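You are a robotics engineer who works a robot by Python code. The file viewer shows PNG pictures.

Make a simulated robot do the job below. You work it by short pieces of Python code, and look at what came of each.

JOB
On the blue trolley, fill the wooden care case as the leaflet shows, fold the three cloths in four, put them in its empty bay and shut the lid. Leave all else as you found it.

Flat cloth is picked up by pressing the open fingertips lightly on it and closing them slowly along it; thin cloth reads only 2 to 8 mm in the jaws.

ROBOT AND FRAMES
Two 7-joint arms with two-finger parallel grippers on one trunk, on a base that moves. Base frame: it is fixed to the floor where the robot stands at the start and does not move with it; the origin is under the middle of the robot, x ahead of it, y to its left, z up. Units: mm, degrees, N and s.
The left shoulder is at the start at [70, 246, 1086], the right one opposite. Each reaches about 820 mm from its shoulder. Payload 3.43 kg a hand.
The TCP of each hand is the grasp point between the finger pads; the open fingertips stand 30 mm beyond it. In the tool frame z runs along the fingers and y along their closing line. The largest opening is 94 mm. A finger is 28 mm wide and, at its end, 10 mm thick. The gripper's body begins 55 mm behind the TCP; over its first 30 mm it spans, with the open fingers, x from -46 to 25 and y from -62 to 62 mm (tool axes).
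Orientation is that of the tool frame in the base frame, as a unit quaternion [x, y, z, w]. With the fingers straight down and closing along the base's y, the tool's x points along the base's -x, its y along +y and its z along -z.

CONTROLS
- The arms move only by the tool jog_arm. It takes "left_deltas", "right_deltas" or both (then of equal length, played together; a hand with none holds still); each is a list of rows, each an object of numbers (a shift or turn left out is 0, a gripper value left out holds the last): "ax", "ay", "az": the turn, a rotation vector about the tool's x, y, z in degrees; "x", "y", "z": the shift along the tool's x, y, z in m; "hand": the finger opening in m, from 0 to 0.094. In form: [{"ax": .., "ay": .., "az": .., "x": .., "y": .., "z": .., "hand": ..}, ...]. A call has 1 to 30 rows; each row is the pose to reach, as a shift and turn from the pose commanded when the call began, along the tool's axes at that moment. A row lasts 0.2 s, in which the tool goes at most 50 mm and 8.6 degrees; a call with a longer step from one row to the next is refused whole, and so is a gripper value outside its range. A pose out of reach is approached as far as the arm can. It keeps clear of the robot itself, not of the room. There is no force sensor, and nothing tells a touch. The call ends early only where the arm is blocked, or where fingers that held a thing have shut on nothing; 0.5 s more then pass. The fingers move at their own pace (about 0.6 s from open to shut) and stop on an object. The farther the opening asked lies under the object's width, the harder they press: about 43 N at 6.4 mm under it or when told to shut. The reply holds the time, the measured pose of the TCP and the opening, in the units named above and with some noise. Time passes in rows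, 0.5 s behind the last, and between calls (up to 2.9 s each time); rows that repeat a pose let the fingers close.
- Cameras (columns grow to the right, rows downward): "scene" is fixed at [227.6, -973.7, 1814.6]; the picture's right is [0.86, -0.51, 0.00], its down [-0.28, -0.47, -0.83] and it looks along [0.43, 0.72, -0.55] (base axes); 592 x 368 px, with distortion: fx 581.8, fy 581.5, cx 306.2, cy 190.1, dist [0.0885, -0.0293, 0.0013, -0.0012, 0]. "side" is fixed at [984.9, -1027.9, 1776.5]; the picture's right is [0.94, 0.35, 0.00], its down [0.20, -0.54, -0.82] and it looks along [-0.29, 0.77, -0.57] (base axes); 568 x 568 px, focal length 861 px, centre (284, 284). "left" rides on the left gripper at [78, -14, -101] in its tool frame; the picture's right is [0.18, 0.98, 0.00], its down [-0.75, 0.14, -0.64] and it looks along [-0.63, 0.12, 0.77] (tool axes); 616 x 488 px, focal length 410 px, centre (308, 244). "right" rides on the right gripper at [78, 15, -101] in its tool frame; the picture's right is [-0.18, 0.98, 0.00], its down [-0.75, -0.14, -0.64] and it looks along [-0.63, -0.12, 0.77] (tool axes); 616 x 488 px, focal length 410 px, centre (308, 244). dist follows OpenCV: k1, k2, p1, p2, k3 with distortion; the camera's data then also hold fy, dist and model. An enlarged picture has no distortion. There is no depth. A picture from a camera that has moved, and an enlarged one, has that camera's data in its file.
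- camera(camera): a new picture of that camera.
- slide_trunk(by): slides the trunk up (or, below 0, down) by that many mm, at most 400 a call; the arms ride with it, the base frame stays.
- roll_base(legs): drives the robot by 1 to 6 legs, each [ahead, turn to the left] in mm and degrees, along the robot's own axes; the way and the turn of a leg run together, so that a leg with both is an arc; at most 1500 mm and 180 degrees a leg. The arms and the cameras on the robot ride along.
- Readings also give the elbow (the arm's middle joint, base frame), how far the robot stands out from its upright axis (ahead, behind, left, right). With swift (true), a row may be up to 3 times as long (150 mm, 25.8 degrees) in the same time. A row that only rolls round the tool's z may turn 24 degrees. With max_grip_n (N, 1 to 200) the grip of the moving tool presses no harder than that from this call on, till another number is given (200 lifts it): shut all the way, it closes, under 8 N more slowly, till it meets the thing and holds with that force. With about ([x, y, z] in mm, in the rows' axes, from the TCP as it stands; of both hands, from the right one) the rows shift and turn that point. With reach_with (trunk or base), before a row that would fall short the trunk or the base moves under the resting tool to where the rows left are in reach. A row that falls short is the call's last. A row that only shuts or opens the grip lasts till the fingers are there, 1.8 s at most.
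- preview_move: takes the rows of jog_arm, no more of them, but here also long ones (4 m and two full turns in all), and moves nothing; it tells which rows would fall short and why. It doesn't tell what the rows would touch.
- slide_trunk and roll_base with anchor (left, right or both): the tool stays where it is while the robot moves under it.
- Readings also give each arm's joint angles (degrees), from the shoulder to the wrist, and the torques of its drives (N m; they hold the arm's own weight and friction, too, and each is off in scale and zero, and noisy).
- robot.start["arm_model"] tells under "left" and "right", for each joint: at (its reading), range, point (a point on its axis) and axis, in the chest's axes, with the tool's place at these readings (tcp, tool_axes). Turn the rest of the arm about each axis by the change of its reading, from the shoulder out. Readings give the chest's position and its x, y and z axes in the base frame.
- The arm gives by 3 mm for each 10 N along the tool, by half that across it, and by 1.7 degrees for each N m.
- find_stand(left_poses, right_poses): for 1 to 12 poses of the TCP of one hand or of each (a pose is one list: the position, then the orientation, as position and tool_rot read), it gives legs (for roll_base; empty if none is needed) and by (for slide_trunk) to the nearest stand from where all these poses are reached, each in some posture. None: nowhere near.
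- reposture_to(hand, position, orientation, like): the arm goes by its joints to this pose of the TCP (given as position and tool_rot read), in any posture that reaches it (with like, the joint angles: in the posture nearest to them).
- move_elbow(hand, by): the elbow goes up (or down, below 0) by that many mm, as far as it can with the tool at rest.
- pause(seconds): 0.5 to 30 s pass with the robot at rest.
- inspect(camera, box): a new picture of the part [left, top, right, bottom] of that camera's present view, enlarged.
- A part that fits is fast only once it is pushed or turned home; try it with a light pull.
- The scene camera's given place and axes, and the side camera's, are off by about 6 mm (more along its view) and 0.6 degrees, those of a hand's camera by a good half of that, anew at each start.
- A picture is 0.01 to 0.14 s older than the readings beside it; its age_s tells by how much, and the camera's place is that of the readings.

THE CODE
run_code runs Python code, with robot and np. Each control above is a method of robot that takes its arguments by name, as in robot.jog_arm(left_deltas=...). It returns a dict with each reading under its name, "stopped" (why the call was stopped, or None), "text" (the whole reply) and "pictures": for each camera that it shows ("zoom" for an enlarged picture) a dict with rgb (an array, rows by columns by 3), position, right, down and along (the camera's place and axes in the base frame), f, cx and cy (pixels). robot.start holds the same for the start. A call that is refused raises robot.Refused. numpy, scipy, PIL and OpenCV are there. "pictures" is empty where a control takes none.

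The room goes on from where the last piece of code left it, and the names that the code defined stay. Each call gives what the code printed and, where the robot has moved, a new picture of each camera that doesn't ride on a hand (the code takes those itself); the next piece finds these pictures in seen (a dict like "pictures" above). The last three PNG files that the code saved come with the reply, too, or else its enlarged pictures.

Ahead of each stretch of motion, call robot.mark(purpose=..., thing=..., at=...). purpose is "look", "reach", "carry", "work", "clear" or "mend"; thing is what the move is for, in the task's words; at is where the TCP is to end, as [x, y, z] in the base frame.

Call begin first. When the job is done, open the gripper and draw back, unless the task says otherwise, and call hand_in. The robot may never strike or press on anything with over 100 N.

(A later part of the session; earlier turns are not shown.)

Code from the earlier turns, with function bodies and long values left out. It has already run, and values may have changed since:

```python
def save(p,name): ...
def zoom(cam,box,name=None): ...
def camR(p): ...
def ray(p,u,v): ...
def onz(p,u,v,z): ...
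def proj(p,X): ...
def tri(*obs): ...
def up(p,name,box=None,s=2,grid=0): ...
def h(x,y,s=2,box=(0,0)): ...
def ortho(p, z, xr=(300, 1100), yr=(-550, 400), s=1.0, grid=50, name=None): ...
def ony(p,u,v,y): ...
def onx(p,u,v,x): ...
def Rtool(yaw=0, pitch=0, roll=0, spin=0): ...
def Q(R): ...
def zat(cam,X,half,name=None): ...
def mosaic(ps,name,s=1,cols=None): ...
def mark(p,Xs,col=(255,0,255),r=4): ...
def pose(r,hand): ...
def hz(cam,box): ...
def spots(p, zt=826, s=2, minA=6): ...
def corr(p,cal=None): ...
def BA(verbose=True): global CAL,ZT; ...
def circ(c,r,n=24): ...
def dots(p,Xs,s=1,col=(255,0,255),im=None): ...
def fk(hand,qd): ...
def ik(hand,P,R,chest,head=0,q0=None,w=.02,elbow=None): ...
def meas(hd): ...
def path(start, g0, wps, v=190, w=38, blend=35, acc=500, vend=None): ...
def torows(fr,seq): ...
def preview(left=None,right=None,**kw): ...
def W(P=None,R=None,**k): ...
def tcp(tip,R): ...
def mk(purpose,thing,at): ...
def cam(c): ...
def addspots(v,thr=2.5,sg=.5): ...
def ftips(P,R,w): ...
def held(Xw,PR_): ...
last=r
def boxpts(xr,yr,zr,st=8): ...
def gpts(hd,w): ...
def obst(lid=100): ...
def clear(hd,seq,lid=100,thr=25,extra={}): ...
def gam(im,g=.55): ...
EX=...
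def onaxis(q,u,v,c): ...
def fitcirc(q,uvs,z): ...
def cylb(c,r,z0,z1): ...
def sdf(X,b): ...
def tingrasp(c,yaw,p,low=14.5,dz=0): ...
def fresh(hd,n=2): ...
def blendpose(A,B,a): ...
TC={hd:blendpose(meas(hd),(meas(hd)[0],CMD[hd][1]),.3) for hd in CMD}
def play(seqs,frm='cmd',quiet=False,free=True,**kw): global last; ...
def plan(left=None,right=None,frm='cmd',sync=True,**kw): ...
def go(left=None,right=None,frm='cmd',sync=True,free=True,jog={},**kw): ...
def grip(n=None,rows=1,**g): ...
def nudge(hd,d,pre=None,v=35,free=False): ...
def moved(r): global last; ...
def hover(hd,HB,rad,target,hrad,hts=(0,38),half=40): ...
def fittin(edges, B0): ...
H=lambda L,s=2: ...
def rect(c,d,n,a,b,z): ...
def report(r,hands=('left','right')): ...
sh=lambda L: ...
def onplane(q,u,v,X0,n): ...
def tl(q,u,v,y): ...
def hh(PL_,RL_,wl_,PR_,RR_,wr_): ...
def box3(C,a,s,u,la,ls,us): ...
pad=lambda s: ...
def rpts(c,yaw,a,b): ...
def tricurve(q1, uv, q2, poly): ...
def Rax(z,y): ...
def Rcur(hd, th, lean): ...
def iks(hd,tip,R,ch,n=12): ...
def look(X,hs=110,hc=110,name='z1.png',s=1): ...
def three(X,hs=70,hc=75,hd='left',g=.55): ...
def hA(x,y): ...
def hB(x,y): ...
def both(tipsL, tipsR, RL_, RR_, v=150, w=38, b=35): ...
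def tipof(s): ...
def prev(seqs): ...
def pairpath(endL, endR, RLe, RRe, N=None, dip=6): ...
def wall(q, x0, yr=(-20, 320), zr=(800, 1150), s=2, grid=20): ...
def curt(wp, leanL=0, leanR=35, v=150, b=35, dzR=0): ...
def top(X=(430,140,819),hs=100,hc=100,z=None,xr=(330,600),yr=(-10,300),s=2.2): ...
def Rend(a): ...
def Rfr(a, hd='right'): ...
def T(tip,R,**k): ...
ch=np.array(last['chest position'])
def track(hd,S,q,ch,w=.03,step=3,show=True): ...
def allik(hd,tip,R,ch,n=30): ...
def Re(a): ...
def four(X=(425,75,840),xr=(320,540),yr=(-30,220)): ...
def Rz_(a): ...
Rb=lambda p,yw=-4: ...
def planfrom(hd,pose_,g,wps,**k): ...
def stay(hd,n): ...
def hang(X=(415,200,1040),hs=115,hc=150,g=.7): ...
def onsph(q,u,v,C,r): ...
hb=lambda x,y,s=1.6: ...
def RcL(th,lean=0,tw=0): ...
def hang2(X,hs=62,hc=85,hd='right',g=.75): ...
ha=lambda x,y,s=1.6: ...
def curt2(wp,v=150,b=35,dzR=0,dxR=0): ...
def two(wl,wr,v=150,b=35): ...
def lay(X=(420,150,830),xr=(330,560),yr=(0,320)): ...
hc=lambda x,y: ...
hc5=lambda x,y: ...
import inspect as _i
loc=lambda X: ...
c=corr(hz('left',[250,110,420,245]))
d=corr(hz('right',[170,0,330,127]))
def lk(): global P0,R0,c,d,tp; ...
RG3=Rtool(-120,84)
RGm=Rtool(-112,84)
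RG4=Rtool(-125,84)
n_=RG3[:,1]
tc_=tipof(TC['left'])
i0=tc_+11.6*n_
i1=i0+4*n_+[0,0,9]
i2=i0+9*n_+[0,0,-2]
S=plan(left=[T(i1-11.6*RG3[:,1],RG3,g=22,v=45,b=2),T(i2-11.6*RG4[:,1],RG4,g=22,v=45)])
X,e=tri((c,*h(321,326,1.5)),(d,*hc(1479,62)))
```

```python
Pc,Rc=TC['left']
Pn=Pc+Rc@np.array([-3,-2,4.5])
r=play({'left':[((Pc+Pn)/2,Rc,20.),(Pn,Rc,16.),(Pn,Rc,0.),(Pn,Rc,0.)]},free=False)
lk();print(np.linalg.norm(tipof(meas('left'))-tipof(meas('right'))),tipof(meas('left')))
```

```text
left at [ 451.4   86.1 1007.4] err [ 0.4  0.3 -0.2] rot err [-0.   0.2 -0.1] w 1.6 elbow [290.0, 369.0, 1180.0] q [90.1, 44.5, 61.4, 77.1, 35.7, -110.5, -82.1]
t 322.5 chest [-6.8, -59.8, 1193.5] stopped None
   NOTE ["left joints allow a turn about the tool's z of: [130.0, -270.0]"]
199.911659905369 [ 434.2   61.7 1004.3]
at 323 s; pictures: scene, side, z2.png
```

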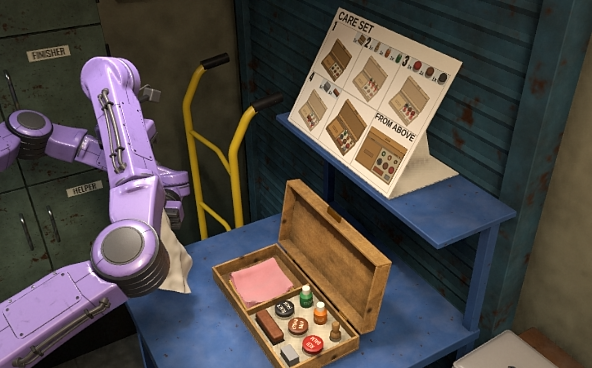

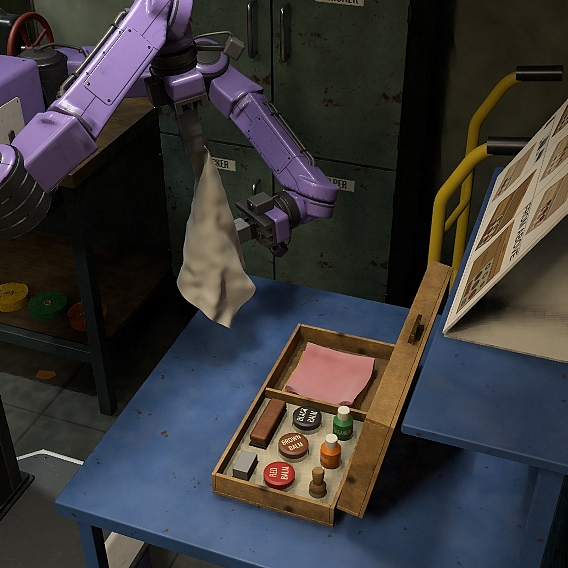

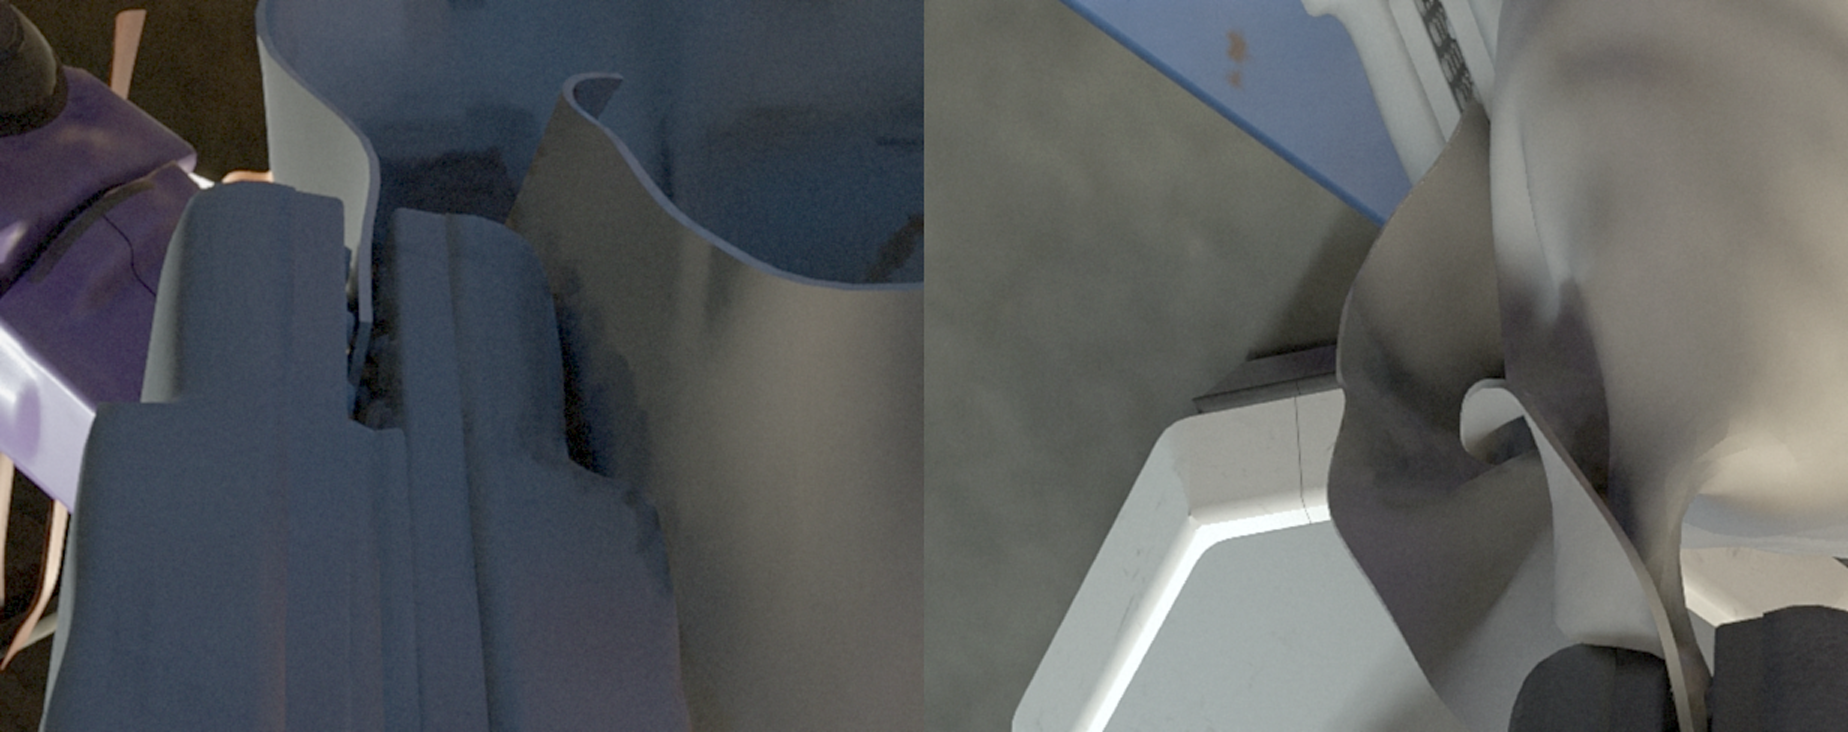

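```python
YL=256;YR=YL-203
S=pairpath([358,YL,1100],[358,YR,1100],Rcur('left',0,3),Rcur('right',0,38));prev(S)
for hd in S: clear(hd,S[hd],extra=EX)
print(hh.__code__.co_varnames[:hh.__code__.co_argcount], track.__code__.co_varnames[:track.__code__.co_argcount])
try: print(hh(S))
except Exception as e: print(e)
for hd in S:
    try: print(track(hd,S[hd],last[hd+'_joint angles'],ch))
    except Exception as e: print(e)
```

```text
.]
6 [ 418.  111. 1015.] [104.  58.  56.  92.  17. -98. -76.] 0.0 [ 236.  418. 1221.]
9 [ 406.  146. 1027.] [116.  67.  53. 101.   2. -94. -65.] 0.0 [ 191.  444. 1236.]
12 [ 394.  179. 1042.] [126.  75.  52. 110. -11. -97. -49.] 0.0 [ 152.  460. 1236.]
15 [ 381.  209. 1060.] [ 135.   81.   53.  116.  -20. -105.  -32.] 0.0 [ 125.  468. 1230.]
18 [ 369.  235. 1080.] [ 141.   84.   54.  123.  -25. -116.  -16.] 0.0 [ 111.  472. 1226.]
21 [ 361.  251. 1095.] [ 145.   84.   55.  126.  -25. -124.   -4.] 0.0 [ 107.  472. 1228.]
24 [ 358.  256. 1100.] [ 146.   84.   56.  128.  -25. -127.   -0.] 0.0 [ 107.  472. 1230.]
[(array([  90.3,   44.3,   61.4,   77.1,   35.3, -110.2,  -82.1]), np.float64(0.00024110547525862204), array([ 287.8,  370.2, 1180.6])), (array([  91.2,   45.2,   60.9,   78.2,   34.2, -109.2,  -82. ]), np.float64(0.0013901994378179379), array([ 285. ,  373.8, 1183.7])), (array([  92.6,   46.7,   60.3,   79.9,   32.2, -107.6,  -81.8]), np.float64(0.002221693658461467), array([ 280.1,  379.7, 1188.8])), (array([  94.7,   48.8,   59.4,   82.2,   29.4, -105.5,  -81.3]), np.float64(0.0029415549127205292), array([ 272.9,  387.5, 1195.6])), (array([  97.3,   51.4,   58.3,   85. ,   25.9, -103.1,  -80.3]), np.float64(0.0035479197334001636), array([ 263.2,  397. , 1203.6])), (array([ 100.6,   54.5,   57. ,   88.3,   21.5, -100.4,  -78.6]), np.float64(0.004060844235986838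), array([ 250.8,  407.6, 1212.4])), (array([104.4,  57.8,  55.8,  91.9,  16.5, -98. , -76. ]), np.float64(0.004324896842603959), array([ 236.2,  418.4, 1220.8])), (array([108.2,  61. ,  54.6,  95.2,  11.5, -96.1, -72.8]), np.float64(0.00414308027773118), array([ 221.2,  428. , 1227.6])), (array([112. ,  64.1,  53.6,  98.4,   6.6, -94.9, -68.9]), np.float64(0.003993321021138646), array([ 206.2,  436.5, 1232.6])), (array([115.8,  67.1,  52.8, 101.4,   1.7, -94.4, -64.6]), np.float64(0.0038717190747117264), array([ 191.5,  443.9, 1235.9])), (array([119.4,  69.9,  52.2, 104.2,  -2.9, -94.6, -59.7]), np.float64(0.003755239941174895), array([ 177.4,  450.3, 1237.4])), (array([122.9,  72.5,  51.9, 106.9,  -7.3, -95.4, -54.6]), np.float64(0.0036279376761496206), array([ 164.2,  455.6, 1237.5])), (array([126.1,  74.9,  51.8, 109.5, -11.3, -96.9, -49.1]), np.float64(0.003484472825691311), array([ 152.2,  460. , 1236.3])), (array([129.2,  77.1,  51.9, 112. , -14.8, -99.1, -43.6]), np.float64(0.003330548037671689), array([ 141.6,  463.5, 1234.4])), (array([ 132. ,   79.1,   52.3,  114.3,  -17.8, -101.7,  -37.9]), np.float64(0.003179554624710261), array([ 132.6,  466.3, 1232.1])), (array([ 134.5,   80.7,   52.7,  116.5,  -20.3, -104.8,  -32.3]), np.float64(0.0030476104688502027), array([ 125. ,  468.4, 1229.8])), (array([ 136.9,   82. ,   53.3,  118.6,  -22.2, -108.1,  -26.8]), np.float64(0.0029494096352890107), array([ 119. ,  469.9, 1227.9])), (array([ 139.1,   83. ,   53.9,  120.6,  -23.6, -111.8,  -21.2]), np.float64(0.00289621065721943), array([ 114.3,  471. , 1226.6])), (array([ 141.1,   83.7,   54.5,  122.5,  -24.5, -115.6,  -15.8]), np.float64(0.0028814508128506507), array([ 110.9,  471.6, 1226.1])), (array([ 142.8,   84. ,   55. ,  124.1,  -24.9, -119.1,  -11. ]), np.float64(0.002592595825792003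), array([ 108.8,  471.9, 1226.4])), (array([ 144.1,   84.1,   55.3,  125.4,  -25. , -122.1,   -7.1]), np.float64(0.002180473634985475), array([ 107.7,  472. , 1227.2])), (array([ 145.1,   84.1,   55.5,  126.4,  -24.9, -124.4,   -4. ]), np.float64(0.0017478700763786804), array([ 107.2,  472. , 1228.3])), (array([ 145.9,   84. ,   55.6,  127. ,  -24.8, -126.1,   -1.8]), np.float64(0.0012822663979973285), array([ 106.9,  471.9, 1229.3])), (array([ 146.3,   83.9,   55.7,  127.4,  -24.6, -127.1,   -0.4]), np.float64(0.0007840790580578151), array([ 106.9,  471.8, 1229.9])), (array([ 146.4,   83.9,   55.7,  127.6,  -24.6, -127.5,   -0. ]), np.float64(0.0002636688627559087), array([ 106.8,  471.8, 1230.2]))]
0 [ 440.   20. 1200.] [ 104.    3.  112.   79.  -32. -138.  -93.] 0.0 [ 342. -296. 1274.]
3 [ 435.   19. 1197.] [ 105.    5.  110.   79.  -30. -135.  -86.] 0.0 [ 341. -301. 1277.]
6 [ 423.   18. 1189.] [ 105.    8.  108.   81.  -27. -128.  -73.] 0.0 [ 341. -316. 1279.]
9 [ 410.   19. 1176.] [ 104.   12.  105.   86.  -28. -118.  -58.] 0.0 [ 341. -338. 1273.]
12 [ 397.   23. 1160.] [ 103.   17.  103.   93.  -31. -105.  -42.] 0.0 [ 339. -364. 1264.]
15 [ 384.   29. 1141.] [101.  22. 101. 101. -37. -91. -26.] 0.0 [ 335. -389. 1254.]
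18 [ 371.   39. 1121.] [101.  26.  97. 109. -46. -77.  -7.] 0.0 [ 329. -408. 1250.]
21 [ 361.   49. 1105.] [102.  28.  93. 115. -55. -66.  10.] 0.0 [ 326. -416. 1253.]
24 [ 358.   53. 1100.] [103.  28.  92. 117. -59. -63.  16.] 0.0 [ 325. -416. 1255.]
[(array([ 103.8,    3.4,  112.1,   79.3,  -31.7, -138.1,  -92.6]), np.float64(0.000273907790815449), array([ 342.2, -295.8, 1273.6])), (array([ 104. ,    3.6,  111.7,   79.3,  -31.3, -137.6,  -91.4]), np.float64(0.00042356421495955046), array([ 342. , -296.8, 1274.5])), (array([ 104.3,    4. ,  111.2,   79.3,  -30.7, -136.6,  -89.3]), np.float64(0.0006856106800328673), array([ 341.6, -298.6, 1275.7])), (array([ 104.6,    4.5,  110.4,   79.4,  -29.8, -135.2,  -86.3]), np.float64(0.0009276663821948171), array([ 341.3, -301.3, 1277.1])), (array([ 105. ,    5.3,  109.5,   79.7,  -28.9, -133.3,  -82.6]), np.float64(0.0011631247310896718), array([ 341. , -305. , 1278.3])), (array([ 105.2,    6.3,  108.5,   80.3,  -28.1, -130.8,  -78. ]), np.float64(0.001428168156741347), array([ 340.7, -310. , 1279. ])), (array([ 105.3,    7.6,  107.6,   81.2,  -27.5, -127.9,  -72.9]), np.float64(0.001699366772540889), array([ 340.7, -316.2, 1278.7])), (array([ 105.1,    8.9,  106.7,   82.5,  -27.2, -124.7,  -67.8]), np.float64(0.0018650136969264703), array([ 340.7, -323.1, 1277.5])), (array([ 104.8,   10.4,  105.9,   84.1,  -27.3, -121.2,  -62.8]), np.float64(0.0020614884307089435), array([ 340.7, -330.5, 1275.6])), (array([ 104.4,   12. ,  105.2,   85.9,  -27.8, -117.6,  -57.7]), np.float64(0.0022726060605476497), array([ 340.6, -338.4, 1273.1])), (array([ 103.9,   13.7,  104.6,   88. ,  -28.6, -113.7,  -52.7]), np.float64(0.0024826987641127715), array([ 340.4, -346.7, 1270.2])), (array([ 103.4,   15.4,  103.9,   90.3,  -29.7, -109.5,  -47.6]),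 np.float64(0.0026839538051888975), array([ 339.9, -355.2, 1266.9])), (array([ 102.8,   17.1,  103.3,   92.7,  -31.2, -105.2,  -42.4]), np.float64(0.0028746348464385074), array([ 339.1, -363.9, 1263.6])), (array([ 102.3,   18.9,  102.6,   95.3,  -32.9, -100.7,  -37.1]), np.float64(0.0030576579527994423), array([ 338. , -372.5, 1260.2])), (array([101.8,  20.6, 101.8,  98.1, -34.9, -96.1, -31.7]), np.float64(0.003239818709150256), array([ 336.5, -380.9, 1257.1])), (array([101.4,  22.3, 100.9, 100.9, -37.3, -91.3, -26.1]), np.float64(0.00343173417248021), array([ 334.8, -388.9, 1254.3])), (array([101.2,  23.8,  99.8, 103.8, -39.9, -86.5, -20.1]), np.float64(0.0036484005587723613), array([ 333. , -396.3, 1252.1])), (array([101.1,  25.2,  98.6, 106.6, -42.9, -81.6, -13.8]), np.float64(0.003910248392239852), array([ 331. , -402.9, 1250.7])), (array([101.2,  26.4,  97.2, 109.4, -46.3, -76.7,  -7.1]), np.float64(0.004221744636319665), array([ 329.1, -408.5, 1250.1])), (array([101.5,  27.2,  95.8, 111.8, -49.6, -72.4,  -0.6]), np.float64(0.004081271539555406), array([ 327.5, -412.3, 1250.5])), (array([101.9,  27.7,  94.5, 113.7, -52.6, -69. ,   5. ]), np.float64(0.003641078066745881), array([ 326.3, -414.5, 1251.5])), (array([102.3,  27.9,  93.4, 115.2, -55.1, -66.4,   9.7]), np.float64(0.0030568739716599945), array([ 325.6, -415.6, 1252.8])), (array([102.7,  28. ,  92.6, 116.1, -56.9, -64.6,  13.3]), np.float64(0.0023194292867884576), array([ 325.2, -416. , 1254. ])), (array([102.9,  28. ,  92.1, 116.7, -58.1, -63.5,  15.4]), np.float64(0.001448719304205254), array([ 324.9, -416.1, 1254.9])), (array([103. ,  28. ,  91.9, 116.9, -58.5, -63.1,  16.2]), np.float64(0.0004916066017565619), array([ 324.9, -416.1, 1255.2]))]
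at 323 s; pictures: scene, side
```

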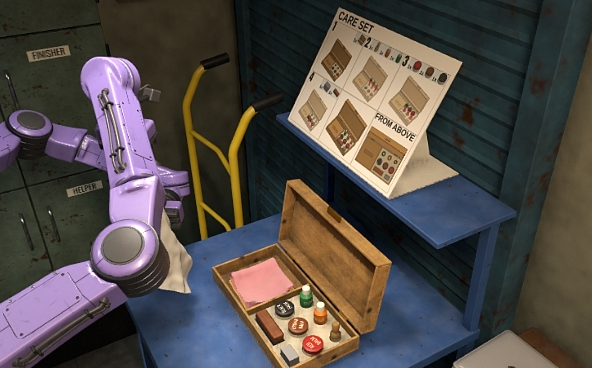

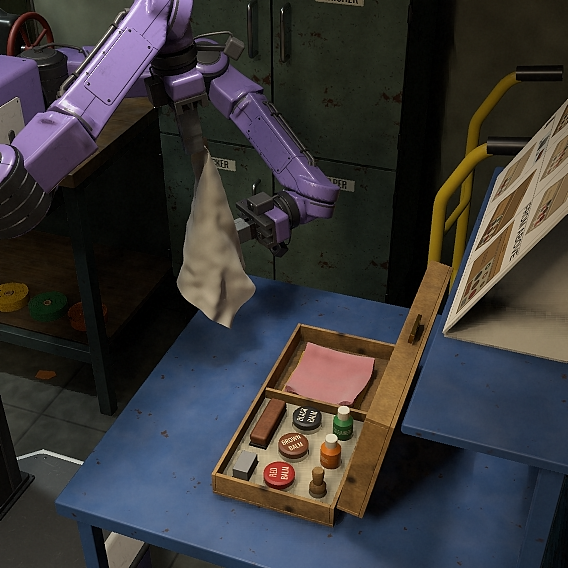

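```python
prev(S)
for hd in S: clear(hd,S[hd],extra=EX)
print(hh(S))
```

```text
25 rows: every row is in reach
left 25 rows; near: {}
right 25 rows; near: {}
Traceback (most recent call last):
  File "code210", line 3, in <module>
    print(hh(S))
          ~~^^^
TypeError: hh() missing 5 required positional arguments: 'RL_', 'wl_', 'PR_', 'RR_', and 'wr_'
at 323 s; pictures: scene, side
```

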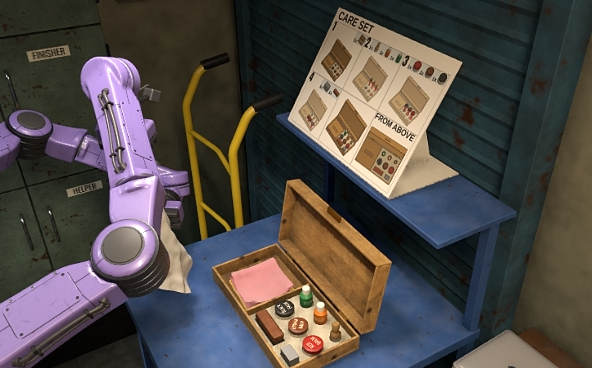

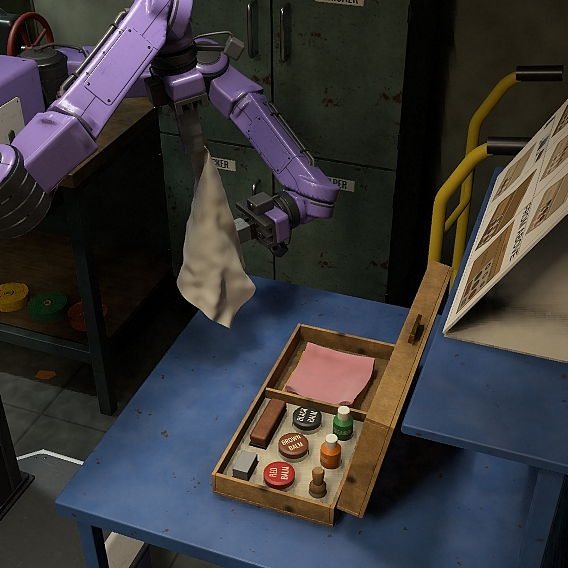

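```python
dmin=[hh(*l,*r_) for l,r_ in zip(S['left'],S['right'])];print(np.round(dmin,0) if np.ndim(dmin)==1 else dmin[::4])
mk('work','spread the white cloth',S['left'][-1][0])
r=play(S)
a,b,c,d=hang((358,155,985),hs=115,hc=130)
```

```text
[168. 167. 165. 164. 162. 160. 158. 157. 156. 157. 158. 160. 160. 158.
 158. 158. 158. 159. 160. 162. 163. 165. 166. 166. 166.]
left at [ 358.5  257.8 1130. ] err [0.5 0.2 0. ] rot err [ 0.1 -0.  -0.1] w 1.6 elbow [108.0, 471.0, 1229.0] q [147.3, 84.4, 55.0, 127.8, -24.4, -128.0, 0.4]
right at [ 358.3   35.6 1123.5] err [ 0.3  1.1 -0.1] rot err [ 0.  -0.1 -0.1] w 1.6 elbow [323.0, -416.0, 1261.0] q [104.4, 27.6, 90.6, 116.6, -57.9, -61.7, 15.3]
t 328.3 chest [-6.9, -59.6, 1193.4] stopped None
   NOTE ["left joints allow a turn about the tool's z of: [170.0, -170.0]", "right joints allow a turn about the tool's z of: [250.0, -200.0]"]
at 329 s; pictures: scene, side, z1.png, z2.png
```

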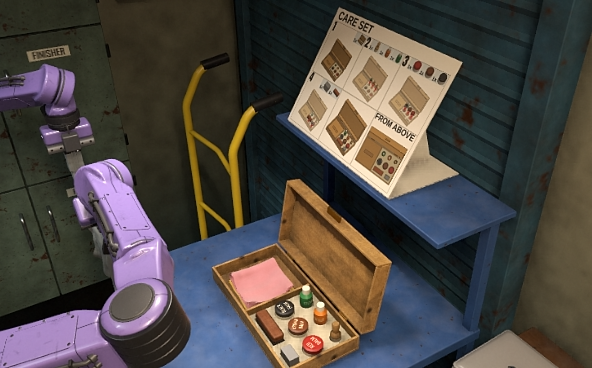

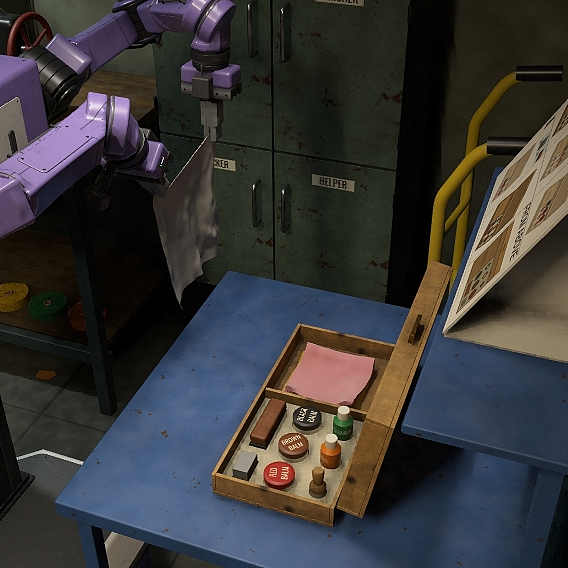

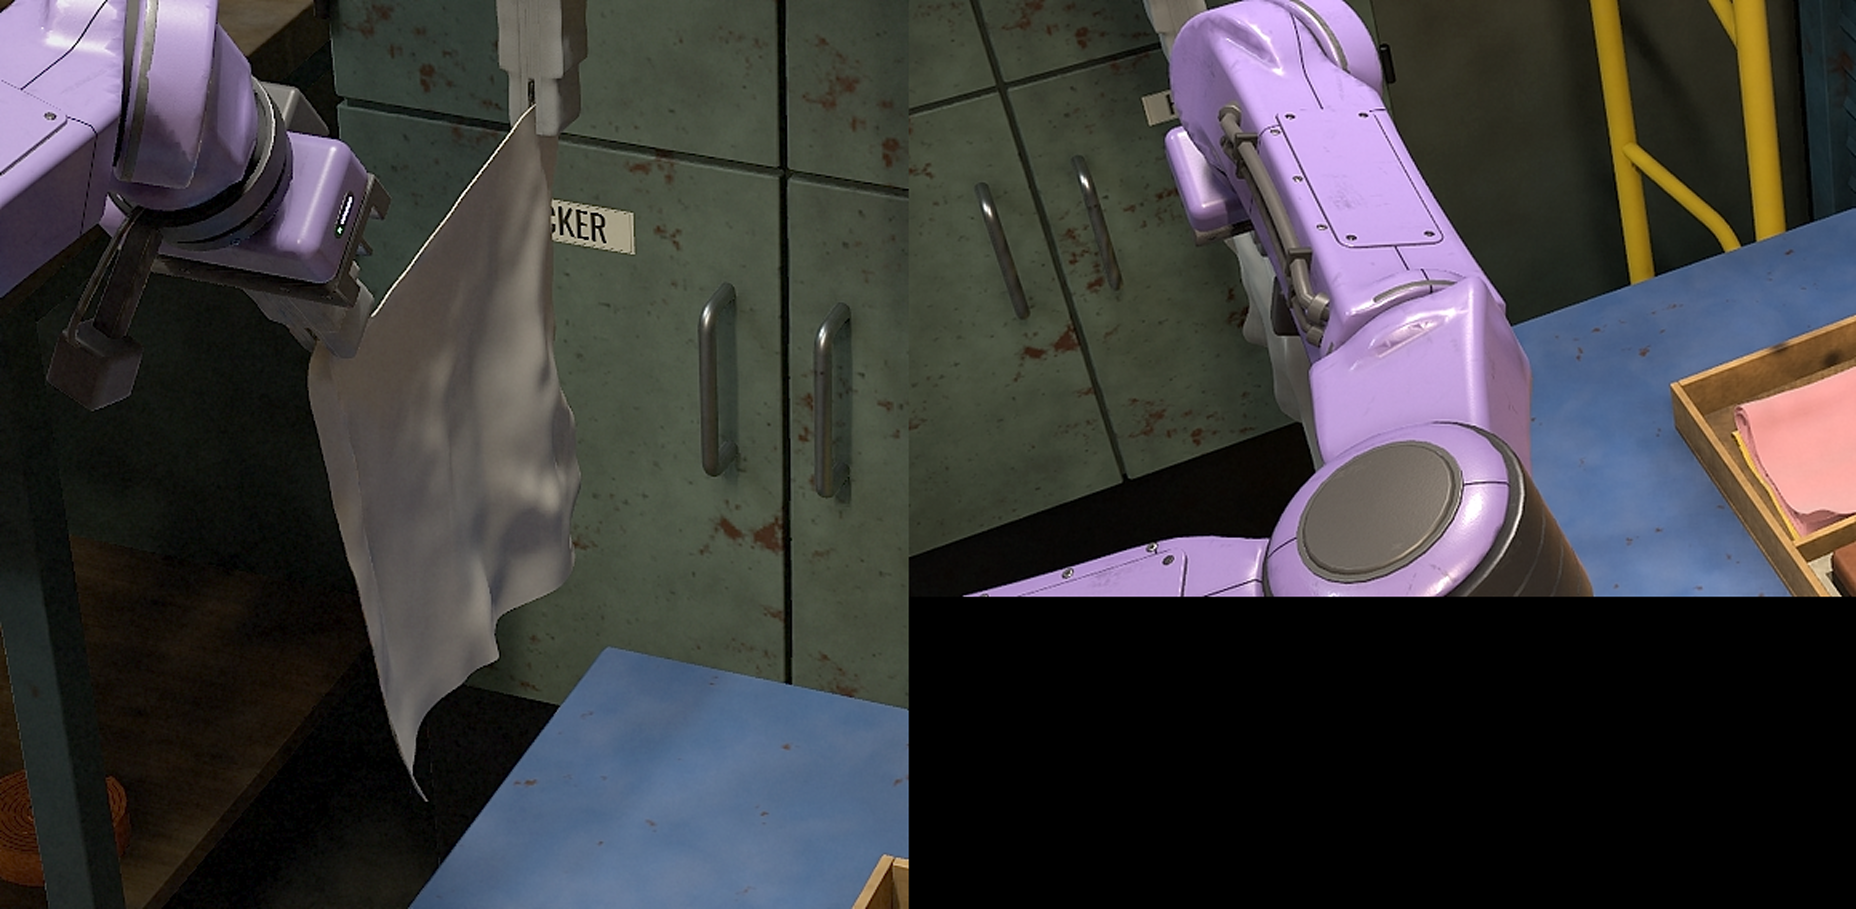

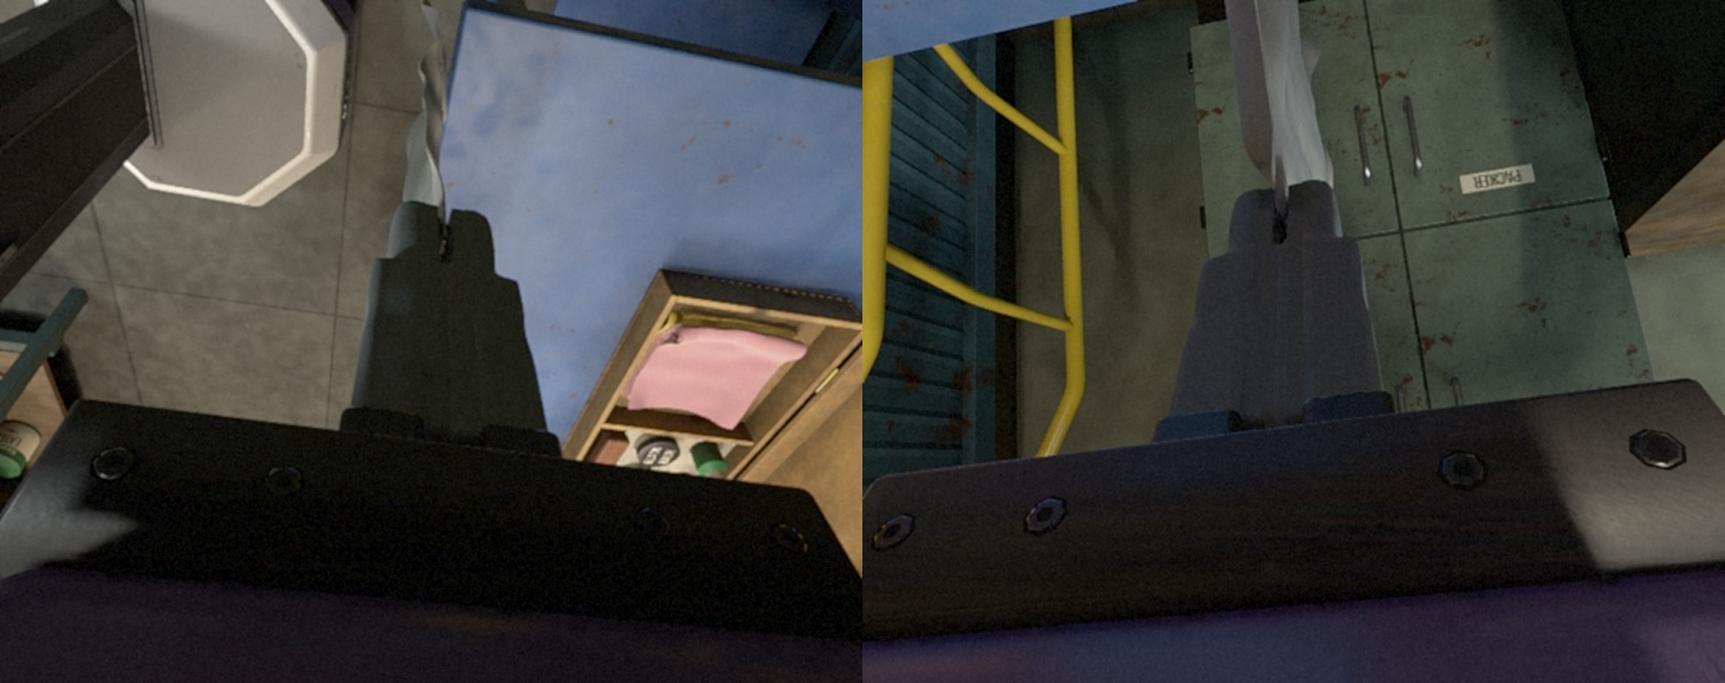

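```python
for p in [(427,800),(497,657),(570,578),(578,470),(308,375),(372,316),(535,105),(355,570)]:
    u,v=h(*p,1.6);print(p,[onx(a,u,v,x).round(0).tolist() for x in (348,358,368)])
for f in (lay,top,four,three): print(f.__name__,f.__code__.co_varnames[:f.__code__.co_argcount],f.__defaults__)
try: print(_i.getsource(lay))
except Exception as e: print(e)
wp=[(352,995,0),(420,962,0),(505,937,0)]
S=curt(wp,3,38);prev(S)
for hd in S: clear(hd,S[hd],extra=EX)
```

```text
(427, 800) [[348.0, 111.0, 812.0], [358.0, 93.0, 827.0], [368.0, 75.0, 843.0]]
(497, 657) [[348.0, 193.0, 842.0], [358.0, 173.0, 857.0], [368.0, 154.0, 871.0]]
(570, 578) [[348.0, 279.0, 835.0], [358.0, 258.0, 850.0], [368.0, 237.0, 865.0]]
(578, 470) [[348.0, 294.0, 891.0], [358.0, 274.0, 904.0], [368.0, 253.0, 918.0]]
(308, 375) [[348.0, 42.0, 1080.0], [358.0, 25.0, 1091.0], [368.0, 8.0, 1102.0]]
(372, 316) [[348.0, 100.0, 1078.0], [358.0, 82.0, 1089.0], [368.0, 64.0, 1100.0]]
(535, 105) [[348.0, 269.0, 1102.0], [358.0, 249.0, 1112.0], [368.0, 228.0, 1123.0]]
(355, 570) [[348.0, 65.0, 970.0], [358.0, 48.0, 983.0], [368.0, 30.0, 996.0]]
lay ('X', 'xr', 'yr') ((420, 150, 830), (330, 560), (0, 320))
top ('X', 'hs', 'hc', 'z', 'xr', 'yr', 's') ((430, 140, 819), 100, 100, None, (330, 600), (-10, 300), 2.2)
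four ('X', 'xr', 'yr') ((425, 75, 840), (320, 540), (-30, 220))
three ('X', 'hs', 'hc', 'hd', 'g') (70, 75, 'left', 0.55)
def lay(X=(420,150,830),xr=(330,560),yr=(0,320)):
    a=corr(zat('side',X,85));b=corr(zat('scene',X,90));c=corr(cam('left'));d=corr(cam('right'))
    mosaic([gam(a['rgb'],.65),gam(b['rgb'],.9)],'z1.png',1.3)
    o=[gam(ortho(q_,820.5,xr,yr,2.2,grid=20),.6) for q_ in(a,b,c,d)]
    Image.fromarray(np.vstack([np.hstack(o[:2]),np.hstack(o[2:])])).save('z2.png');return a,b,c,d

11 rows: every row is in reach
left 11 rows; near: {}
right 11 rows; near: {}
at 329 s; pictures: scene, side
```

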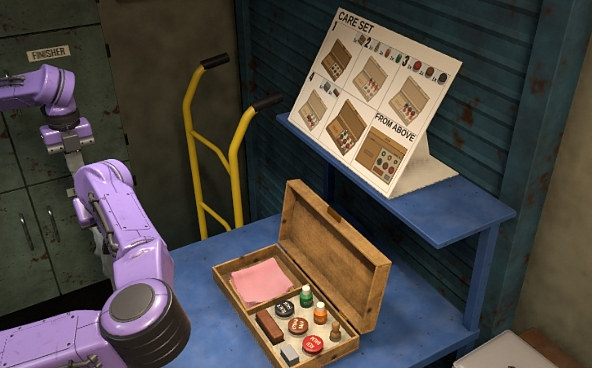

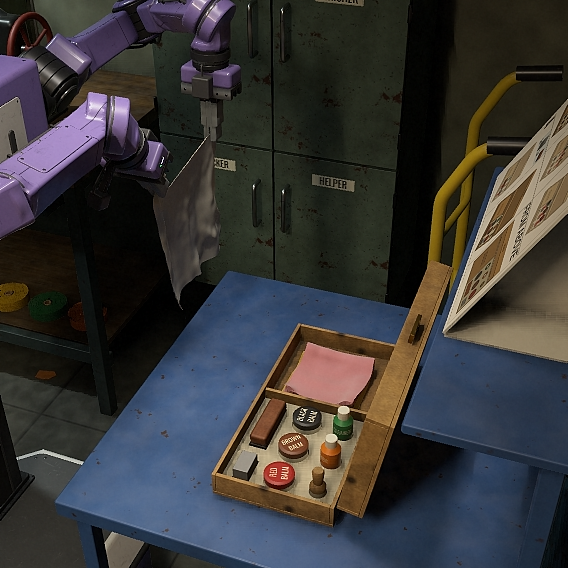

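```python
wp=[(326,1060,0),(326,990,0),(420,960,0),(500,937,0)]
S=curt(wp,3,38);prev(S)
for hd in S: clear(hd,S[hd],extra=EX)
mk('work','lay the white cloth on the trolley',S['left'][-1][0])
r=play(S)
a,b,c,d=lay()
```

```text
12 rows: every row is in reach
left 12 rows; near: {}
right 12 rows; near: {}
left at [499.6 257.  967.1] err [-0.4 -0.6  0.1] rot err [ 0.2 -0.1 -0.1] w 1.6 elbow [221.0, 421.0, 1263.0] q [120.9, 58.6, 45.5, 100.9, -51.4, -81.5, -33.4]
right at [499.5  34.5 960.7] err [-0.5 -0.   0.1] rot err [ 0.  -0.1 -0.1] w 1.6 elbow [342.0, -376.0, 1157.0] q [83.2, 19.3, 85.1, 85.8, -62.1, -56.2, -16.4]
t 332.1 chest [-7.1, -59.9, 1193.5] stopped None
   NOTE ["left joints allow a turn about the tool's z of: [140.0, -290.0]", "right joints allow a turn about the tool's z of: [260.0, -160.0]"]
at 333 s; pictures: scene, side, z1.png, z2.png
```

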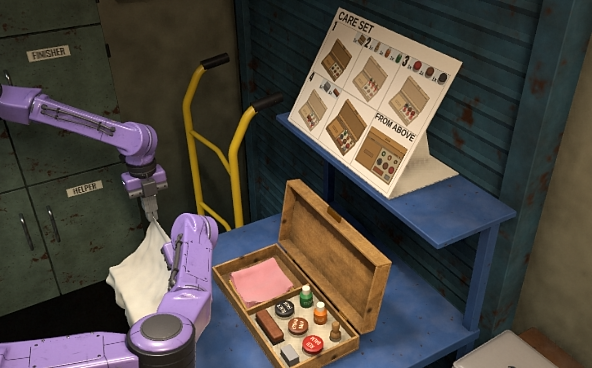

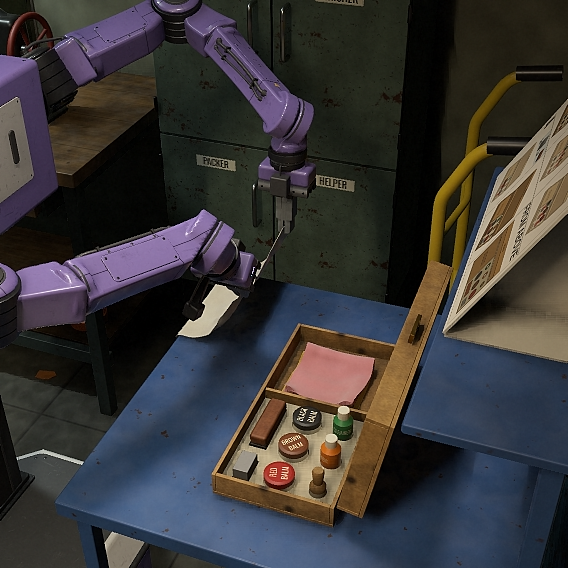

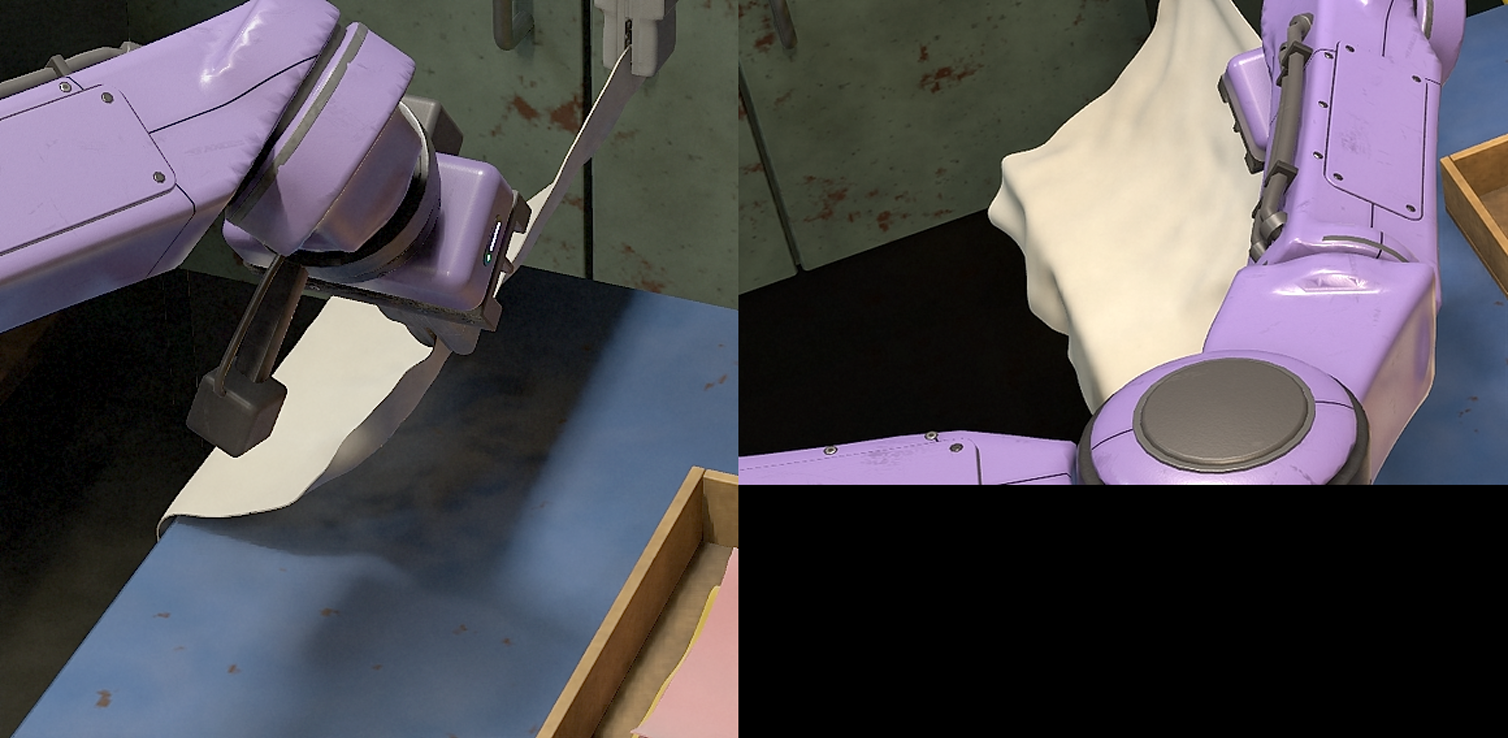

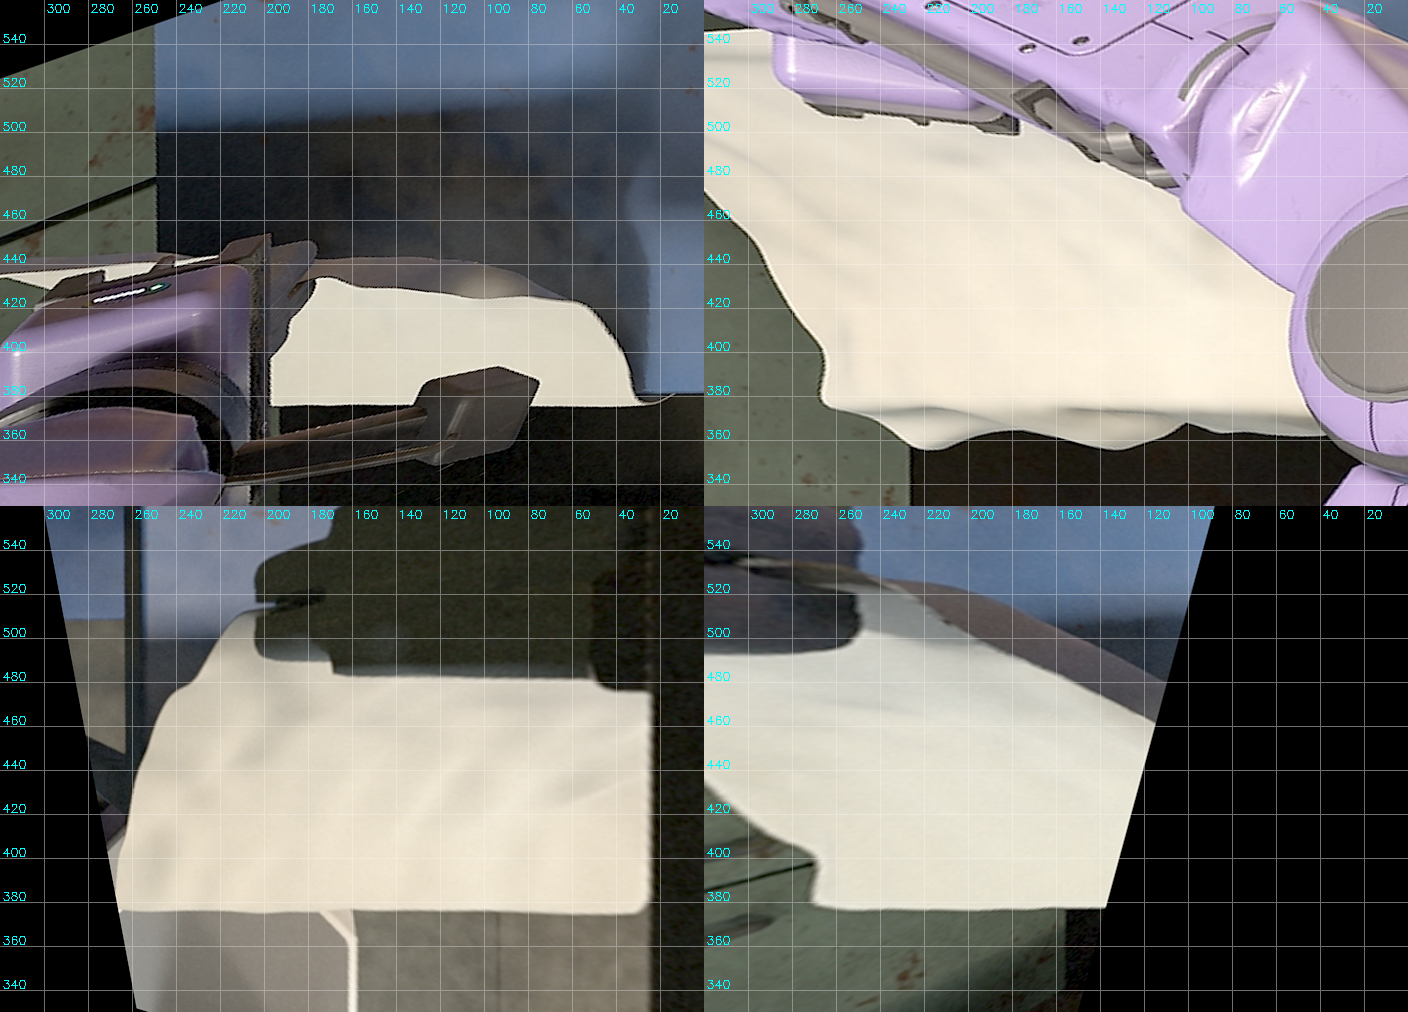

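```python
S=curt([(520,933,0)],3,38,v=80)
r=play(S)
a,b,c,d=lay()
```

```text
left at [520.4 257.2 962.7] err [ 0.4 -0.4 -0.3] rot err [-0.1 -0.  -0.1] w 1.6 elbow [237.0, 410.0, 1263.0] q [118.3, 54.9, 46.4, 95.5, -49.5, -80.3, -36.3]
right at [520.5  34.5 956.6] err [ 0.5 -0.  -0. ] rot err [ 0.2 -0.   0. ] w 1.6 elbow [344.0, -365.0, 1153.0] q [82.3, 17.2, 85.9, 79.9, -59.2, -57.8, -20.6]
t 333.6 chest [-6.7, -59.9, 1193.5] stopped None
   NOTE ["left joints allow a turn about the tool's z of: [140.0, -280.0]", "right joints allow a turn about the tool's z of: [260.0, -160.0]"]
at 334 s; pictures: scene, side, z1.png, z2.png
```

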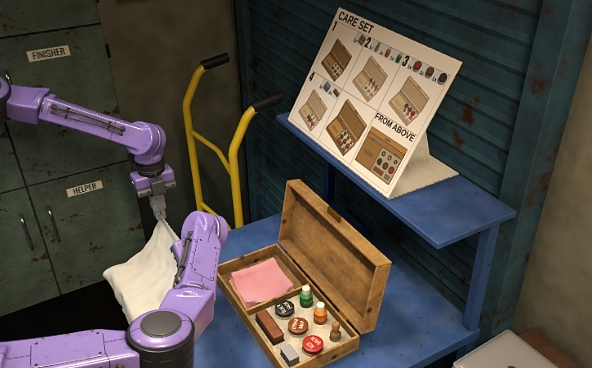

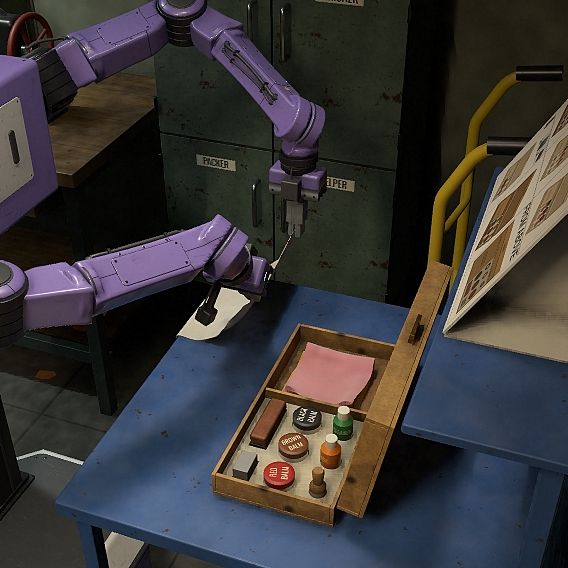

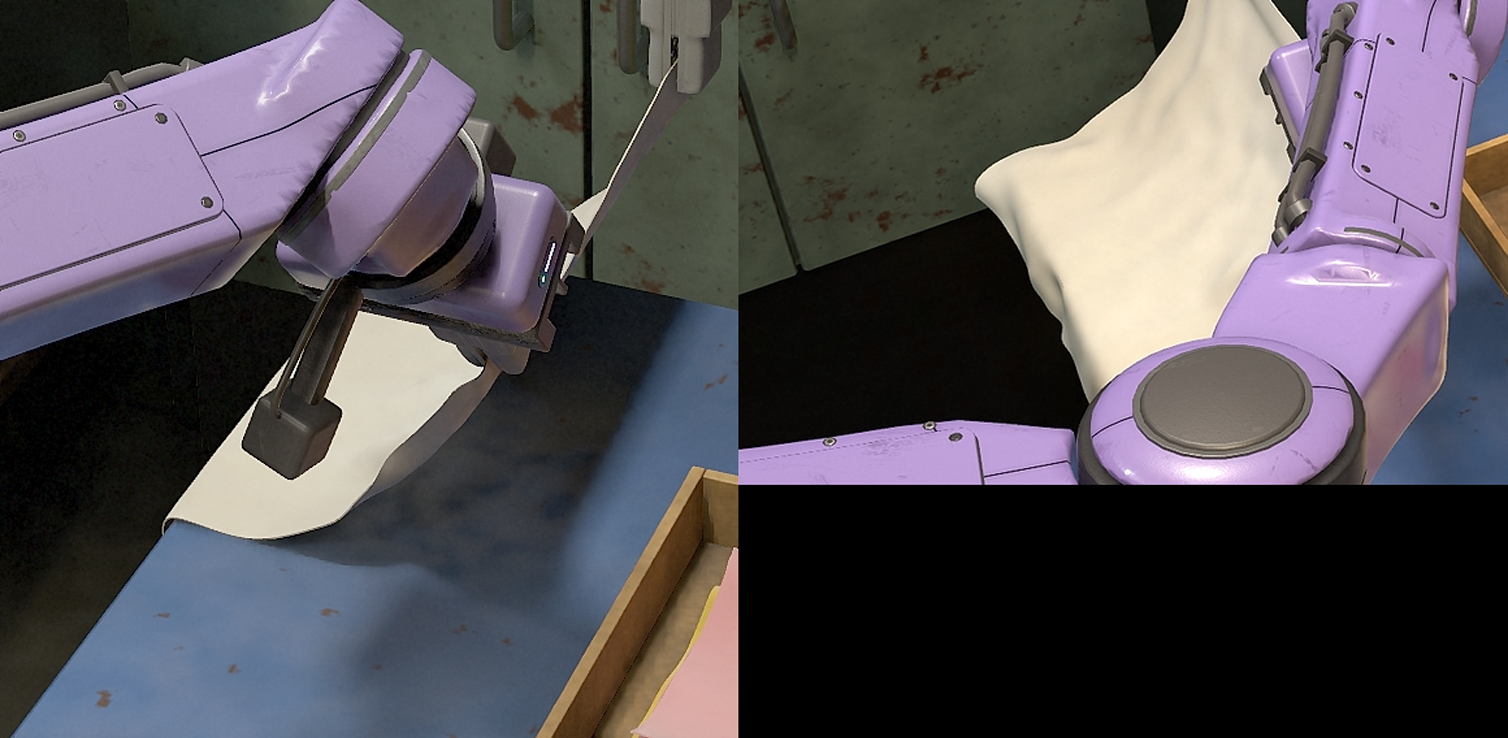

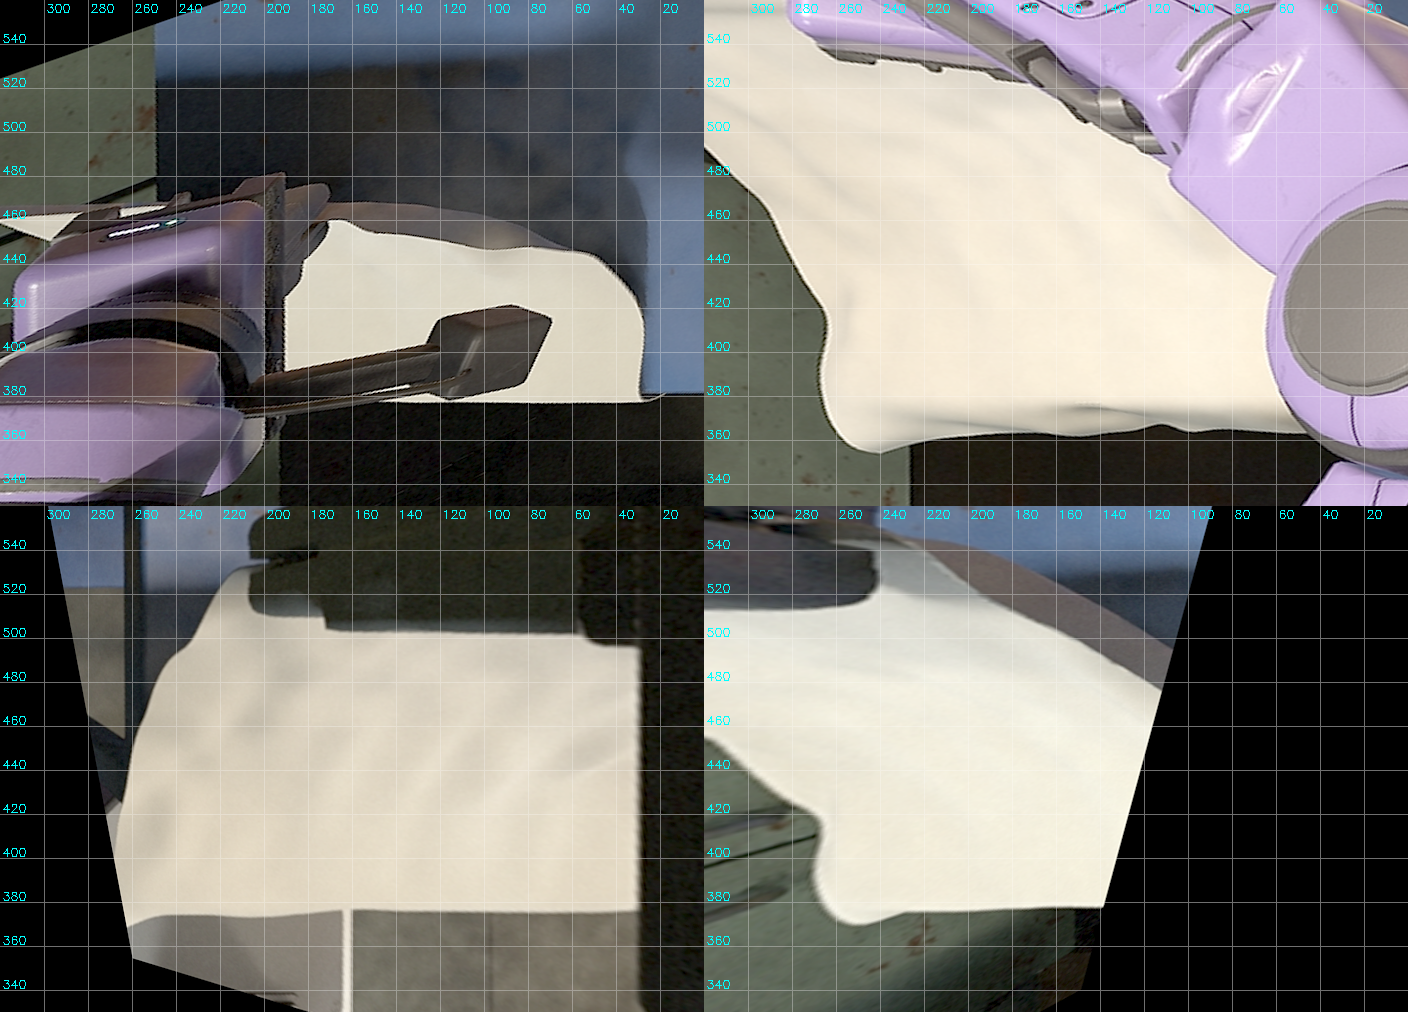

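```python
S=curt([(538,931,0)],3,38,v=70)
r=play(S)
a,b,c,d=lay()
```

```text
left at [537.7 257.9 960.4] err [-0.3  0.3 -0.6] rot err [ 0.1 -0.  -0.1] w 1.6 elbow [250.0, 399.0, 1262.0] q [116.2, 51.9, 47.2, 90.6, -47.8, -79.9, -38.6]
right at [537.4  35.1 954.5] err [-0.6  0.6 -0.1] rot err [ 0.2 -0.   0. ] w 1.6 elbow [346.0, -354.0, 1151.0] q [81.8, 15.0, 86.6, 74.6, -56.9, -59.3, -23.9]
t 335.7 chest [-6.9, -59.7, 1193.5] stopped None
   NOTE ["left joints allow a turn about the tool's z of: [140.0, -280.0]", "right joints allow a turn about the tool's z of: [260.0, -150.0]"]
at 336 s; pictures: scene, side, z1.png, z2.png
```

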